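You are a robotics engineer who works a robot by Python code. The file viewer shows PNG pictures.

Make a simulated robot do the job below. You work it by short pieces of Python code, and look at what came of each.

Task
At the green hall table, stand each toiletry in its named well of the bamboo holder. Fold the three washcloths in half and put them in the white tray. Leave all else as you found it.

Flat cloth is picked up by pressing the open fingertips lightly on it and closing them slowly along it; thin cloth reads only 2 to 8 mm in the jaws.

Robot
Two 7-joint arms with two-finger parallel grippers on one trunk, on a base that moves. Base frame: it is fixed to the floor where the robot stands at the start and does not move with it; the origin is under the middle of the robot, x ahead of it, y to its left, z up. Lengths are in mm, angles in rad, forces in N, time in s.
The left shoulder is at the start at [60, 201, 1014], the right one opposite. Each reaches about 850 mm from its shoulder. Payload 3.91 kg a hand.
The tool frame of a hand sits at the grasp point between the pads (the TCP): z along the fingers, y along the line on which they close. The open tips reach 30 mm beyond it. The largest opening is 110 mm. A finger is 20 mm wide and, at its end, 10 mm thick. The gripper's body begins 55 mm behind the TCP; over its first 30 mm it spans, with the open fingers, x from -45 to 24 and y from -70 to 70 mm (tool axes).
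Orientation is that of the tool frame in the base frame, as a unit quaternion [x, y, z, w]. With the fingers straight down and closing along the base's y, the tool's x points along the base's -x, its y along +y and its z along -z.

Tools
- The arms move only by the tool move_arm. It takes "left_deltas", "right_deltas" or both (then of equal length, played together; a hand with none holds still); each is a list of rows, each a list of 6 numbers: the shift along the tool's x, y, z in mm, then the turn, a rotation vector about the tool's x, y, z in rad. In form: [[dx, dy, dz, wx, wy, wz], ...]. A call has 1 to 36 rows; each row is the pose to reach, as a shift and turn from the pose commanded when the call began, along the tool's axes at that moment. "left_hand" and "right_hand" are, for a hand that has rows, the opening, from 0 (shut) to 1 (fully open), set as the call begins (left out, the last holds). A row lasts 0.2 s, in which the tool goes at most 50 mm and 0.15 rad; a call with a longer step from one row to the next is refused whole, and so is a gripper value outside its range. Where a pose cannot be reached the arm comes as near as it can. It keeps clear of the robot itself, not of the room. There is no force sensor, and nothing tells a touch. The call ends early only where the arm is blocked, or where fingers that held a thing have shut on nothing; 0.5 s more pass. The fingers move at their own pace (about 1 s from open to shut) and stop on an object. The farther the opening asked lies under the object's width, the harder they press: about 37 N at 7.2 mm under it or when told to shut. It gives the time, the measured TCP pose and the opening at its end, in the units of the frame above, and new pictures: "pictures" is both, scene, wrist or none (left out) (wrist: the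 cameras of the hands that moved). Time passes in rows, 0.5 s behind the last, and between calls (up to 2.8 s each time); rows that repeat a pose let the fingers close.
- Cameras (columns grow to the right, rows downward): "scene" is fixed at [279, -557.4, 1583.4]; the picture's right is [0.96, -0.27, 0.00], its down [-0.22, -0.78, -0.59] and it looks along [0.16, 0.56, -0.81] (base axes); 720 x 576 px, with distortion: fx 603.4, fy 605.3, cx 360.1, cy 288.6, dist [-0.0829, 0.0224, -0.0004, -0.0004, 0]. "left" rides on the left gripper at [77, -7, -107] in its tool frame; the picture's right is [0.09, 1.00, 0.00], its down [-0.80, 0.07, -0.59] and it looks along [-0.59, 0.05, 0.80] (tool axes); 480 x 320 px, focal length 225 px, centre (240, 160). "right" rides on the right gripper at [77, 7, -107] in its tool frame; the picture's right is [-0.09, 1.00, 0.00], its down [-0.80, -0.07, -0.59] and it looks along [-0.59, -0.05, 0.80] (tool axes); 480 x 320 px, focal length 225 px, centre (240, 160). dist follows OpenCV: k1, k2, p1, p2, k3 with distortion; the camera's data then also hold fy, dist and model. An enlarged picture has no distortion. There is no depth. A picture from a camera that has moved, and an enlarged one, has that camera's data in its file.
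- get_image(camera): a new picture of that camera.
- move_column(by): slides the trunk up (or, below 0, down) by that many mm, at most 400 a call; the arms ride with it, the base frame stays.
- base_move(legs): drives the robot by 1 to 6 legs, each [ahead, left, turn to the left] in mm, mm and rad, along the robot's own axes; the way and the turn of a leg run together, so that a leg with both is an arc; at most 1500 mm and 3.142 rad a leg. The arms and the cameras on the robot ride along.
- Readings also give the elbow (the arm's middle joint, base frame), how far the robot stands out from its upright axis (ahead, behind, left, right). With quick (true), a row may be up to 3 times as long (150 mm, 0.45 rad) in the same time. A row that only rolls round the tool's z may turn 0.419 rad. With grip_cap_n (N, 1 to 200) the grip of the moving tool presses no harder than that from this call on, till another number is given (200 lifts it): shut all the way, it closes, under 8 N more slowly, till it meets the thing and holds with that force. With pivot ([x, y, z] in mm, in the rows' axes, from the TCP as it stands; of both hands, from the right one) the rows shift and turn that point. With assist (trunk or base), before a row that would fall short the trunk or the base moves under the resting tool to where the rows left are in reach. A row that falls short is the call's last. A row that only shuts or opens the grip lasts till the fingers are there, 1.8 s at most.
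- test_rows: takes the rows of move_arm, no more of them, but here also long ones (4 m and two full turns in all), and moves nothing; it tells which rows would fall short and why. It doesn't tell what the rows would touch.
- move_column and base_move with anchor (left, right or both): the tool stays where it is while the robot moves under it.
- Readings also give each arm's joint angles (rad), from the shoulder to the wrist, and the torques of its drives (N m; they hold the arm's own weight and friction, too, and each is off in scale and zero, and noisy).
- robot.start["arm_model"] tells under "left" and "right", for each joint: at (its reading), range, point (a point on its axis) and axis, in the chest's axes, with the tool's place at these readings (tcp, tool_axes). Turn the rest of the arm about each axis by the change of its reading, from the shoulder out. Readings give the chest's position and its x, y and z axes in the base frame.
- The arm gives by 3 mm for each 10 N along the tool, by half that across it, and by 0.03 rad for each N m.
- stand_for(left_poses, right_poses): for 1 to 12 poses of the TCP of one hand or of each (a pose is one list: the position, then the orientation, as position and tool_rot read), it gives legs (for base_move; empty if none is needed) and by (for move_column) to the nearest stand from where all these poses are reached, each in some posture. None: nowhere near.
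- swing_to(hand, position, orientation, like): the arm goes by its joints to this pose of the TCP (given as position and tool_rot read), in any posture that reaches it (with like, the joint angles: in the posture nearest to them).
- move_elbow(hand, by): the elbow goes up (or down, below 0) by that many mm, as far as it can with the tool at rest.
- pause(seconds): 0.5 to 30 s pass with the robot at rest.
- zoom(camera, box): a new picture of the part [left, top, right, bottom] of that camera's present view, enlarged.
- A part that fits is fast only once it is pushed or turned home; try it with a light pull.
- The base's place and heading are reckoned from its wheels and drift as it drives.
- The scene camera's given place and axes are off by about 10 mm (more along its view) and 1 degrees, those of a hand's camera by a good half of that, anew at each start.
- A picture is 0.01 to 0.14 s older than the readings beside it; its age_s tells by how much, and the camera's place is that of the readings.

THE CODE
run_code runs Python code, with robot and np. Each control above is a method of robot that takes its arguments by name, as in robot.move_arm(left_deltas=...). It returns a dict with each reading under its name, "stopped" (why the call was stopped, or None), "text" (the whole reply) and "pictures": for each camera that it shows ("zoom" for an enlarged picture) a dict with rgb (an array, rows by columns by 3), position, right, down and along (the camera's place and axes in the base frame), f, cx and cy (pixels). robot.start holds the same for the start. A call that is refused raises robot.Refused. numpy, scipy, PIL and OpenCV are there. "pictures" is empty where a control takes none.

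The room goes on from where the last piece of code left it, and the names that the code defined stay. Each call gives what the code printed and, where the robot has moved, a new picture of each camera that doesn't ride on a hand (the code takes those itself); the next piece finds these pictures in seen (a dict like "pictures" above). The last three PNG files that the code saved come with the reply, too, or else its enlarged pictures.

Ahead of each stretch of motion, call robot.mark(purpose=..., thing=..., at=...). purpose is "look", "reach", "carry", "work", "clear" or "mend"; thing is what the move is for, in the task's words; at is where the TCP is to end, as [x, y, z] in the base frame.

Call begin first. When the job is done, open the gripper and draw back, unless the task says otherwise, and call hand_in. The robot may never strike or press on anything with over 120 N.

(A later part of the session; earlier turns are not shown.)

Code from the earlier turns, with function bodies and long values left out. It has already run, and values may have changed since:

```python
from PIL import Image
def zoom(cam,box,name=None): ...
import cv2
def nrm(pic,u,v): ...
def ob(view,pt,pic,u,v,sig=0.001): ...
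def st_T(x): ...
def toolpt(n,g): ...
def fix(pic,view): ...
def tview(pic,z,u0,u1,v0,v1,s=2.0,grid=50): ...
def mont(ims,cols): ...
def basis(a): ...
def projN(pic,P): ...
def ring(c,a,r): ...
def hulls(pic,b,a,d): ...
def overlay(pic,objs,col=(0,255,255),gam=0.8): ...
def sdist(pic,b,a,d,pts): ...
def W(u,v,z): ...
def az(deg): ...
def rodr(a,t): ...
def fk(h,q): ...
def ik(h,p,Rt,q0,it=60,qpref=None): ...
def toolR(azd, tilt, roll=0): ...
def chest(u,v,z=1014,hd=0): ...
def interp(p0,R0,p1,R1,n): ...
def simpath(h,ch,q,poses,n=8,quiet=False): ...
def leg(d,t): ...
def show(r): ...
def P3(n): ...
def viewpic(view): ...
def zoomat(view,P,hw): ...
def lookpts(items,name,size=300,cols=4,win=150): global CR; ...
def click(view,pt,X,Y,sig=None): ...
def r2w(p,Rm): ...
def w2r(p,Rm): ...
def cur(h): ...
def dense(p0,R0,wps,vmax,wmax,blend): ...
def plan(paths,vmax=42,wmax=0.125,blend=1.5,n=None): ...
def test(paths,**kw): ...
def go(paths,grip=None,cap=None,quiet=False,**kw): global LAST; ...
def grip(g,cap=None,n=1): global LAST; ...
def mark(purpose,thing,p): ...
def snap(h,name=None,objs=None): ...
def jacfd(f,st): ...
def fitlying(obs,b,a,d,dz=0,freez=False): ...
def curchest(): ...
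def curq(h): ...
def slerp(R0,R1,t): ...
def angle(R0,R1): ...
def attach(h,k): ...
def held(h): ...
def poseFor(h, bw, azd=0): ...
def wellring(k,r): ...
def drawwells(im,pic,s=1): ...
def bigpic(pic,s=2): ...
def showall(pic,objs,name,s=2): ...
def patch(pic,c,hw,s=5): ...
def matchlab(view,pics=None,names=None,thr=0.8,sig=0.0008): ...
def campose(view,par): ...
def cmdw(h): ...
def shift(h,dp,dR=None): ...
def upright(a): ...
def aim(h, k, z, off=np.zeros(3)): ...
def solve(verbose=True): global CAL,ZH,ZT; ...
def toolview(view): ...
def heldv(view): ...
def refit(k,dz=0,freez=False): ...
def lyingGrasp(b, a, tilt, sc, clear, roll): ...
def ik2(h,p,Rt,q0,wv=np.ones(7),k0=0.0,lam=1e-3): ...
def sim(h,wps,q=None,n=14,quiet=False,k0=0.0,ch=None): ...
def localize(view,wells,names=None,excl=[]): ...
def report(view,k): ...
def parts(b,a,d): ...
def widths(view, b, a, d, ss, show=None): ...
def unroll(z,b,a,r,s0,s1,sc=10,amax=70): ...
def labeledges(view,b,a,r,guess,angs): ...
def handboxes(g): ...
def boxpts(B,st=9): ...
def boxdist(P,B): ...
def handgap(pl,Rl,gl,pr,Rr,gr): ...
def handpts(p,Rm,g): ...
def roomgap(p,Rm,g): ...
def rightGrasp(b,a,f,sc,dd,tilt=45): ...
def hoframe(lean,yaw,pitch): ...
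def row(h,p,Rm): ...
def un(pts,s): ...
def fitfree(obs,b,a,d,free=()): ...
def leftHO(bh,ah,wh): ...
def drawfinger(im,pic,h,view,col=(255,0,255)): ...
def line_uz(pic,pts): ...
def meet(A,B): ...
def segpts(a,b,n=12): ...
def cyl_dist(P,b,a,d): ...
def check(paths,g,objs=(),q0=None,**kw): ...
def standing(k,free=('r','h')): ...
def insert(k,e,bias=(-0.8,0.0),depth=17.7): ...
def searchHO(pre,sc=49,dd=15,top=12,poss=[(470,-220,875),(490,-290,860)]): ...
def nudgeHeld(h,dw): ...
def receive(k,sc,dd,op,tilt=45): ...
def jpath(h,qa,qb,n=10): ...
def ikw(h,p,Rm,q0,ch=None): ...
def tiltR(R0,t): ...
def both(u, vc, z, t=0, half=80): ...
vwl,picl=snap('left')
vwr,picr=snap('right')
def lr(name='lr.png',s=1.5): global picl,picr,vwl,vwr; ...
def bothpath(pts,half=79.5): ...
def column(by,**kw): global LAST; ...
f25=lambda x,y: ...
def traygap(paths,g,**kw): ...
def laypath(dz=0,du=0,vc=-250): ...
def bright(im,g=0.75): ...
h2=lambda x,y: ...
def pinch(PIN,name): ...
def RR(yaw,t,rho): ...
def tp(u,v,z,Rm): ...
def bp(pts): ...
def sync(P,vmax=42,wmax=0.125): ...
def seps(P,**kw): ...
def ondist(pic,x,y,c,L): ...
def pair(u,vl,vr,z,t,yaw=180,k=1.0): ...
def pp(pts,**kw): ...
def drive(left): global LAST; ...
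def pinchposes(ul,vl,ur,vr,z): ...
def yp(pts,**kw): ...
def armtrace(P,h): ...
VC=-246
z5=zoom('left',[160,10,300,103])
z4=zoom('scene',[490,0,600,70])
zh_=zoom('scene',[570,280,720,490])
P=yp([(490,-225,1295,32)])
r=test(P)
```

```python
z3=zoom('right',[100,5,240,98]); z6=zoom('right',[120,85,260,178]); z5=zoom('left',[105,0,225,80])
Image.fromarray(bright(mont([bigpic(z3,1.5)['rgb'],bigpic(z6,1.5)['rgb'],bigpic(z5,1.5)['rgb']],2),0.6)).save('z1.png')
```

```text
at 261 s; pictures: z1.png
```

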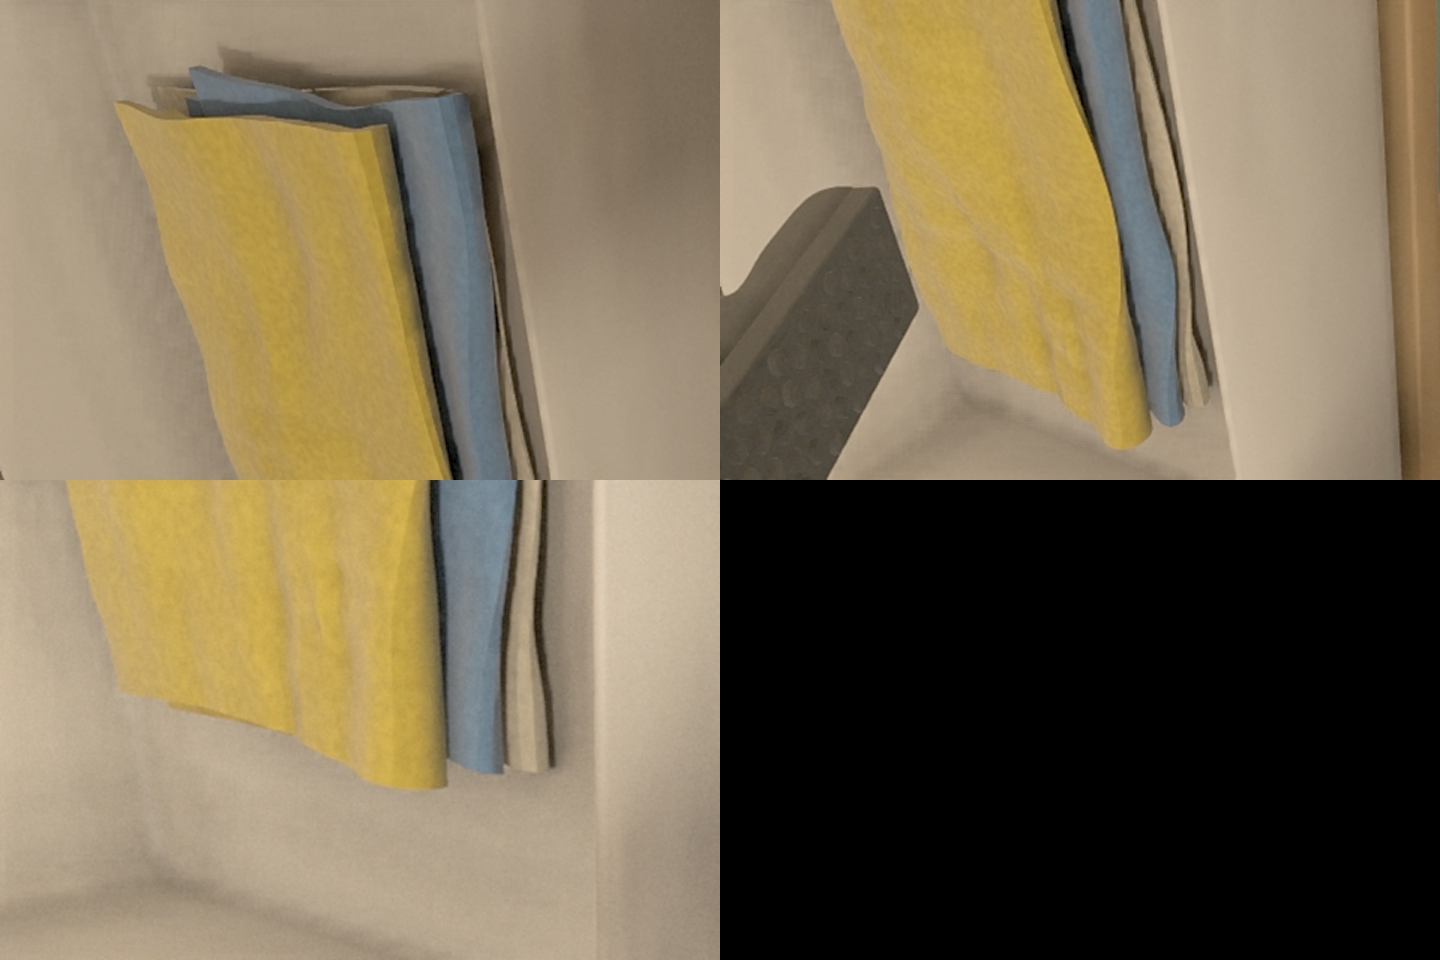

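Request:
hand_in()

```text
Handed in.
```

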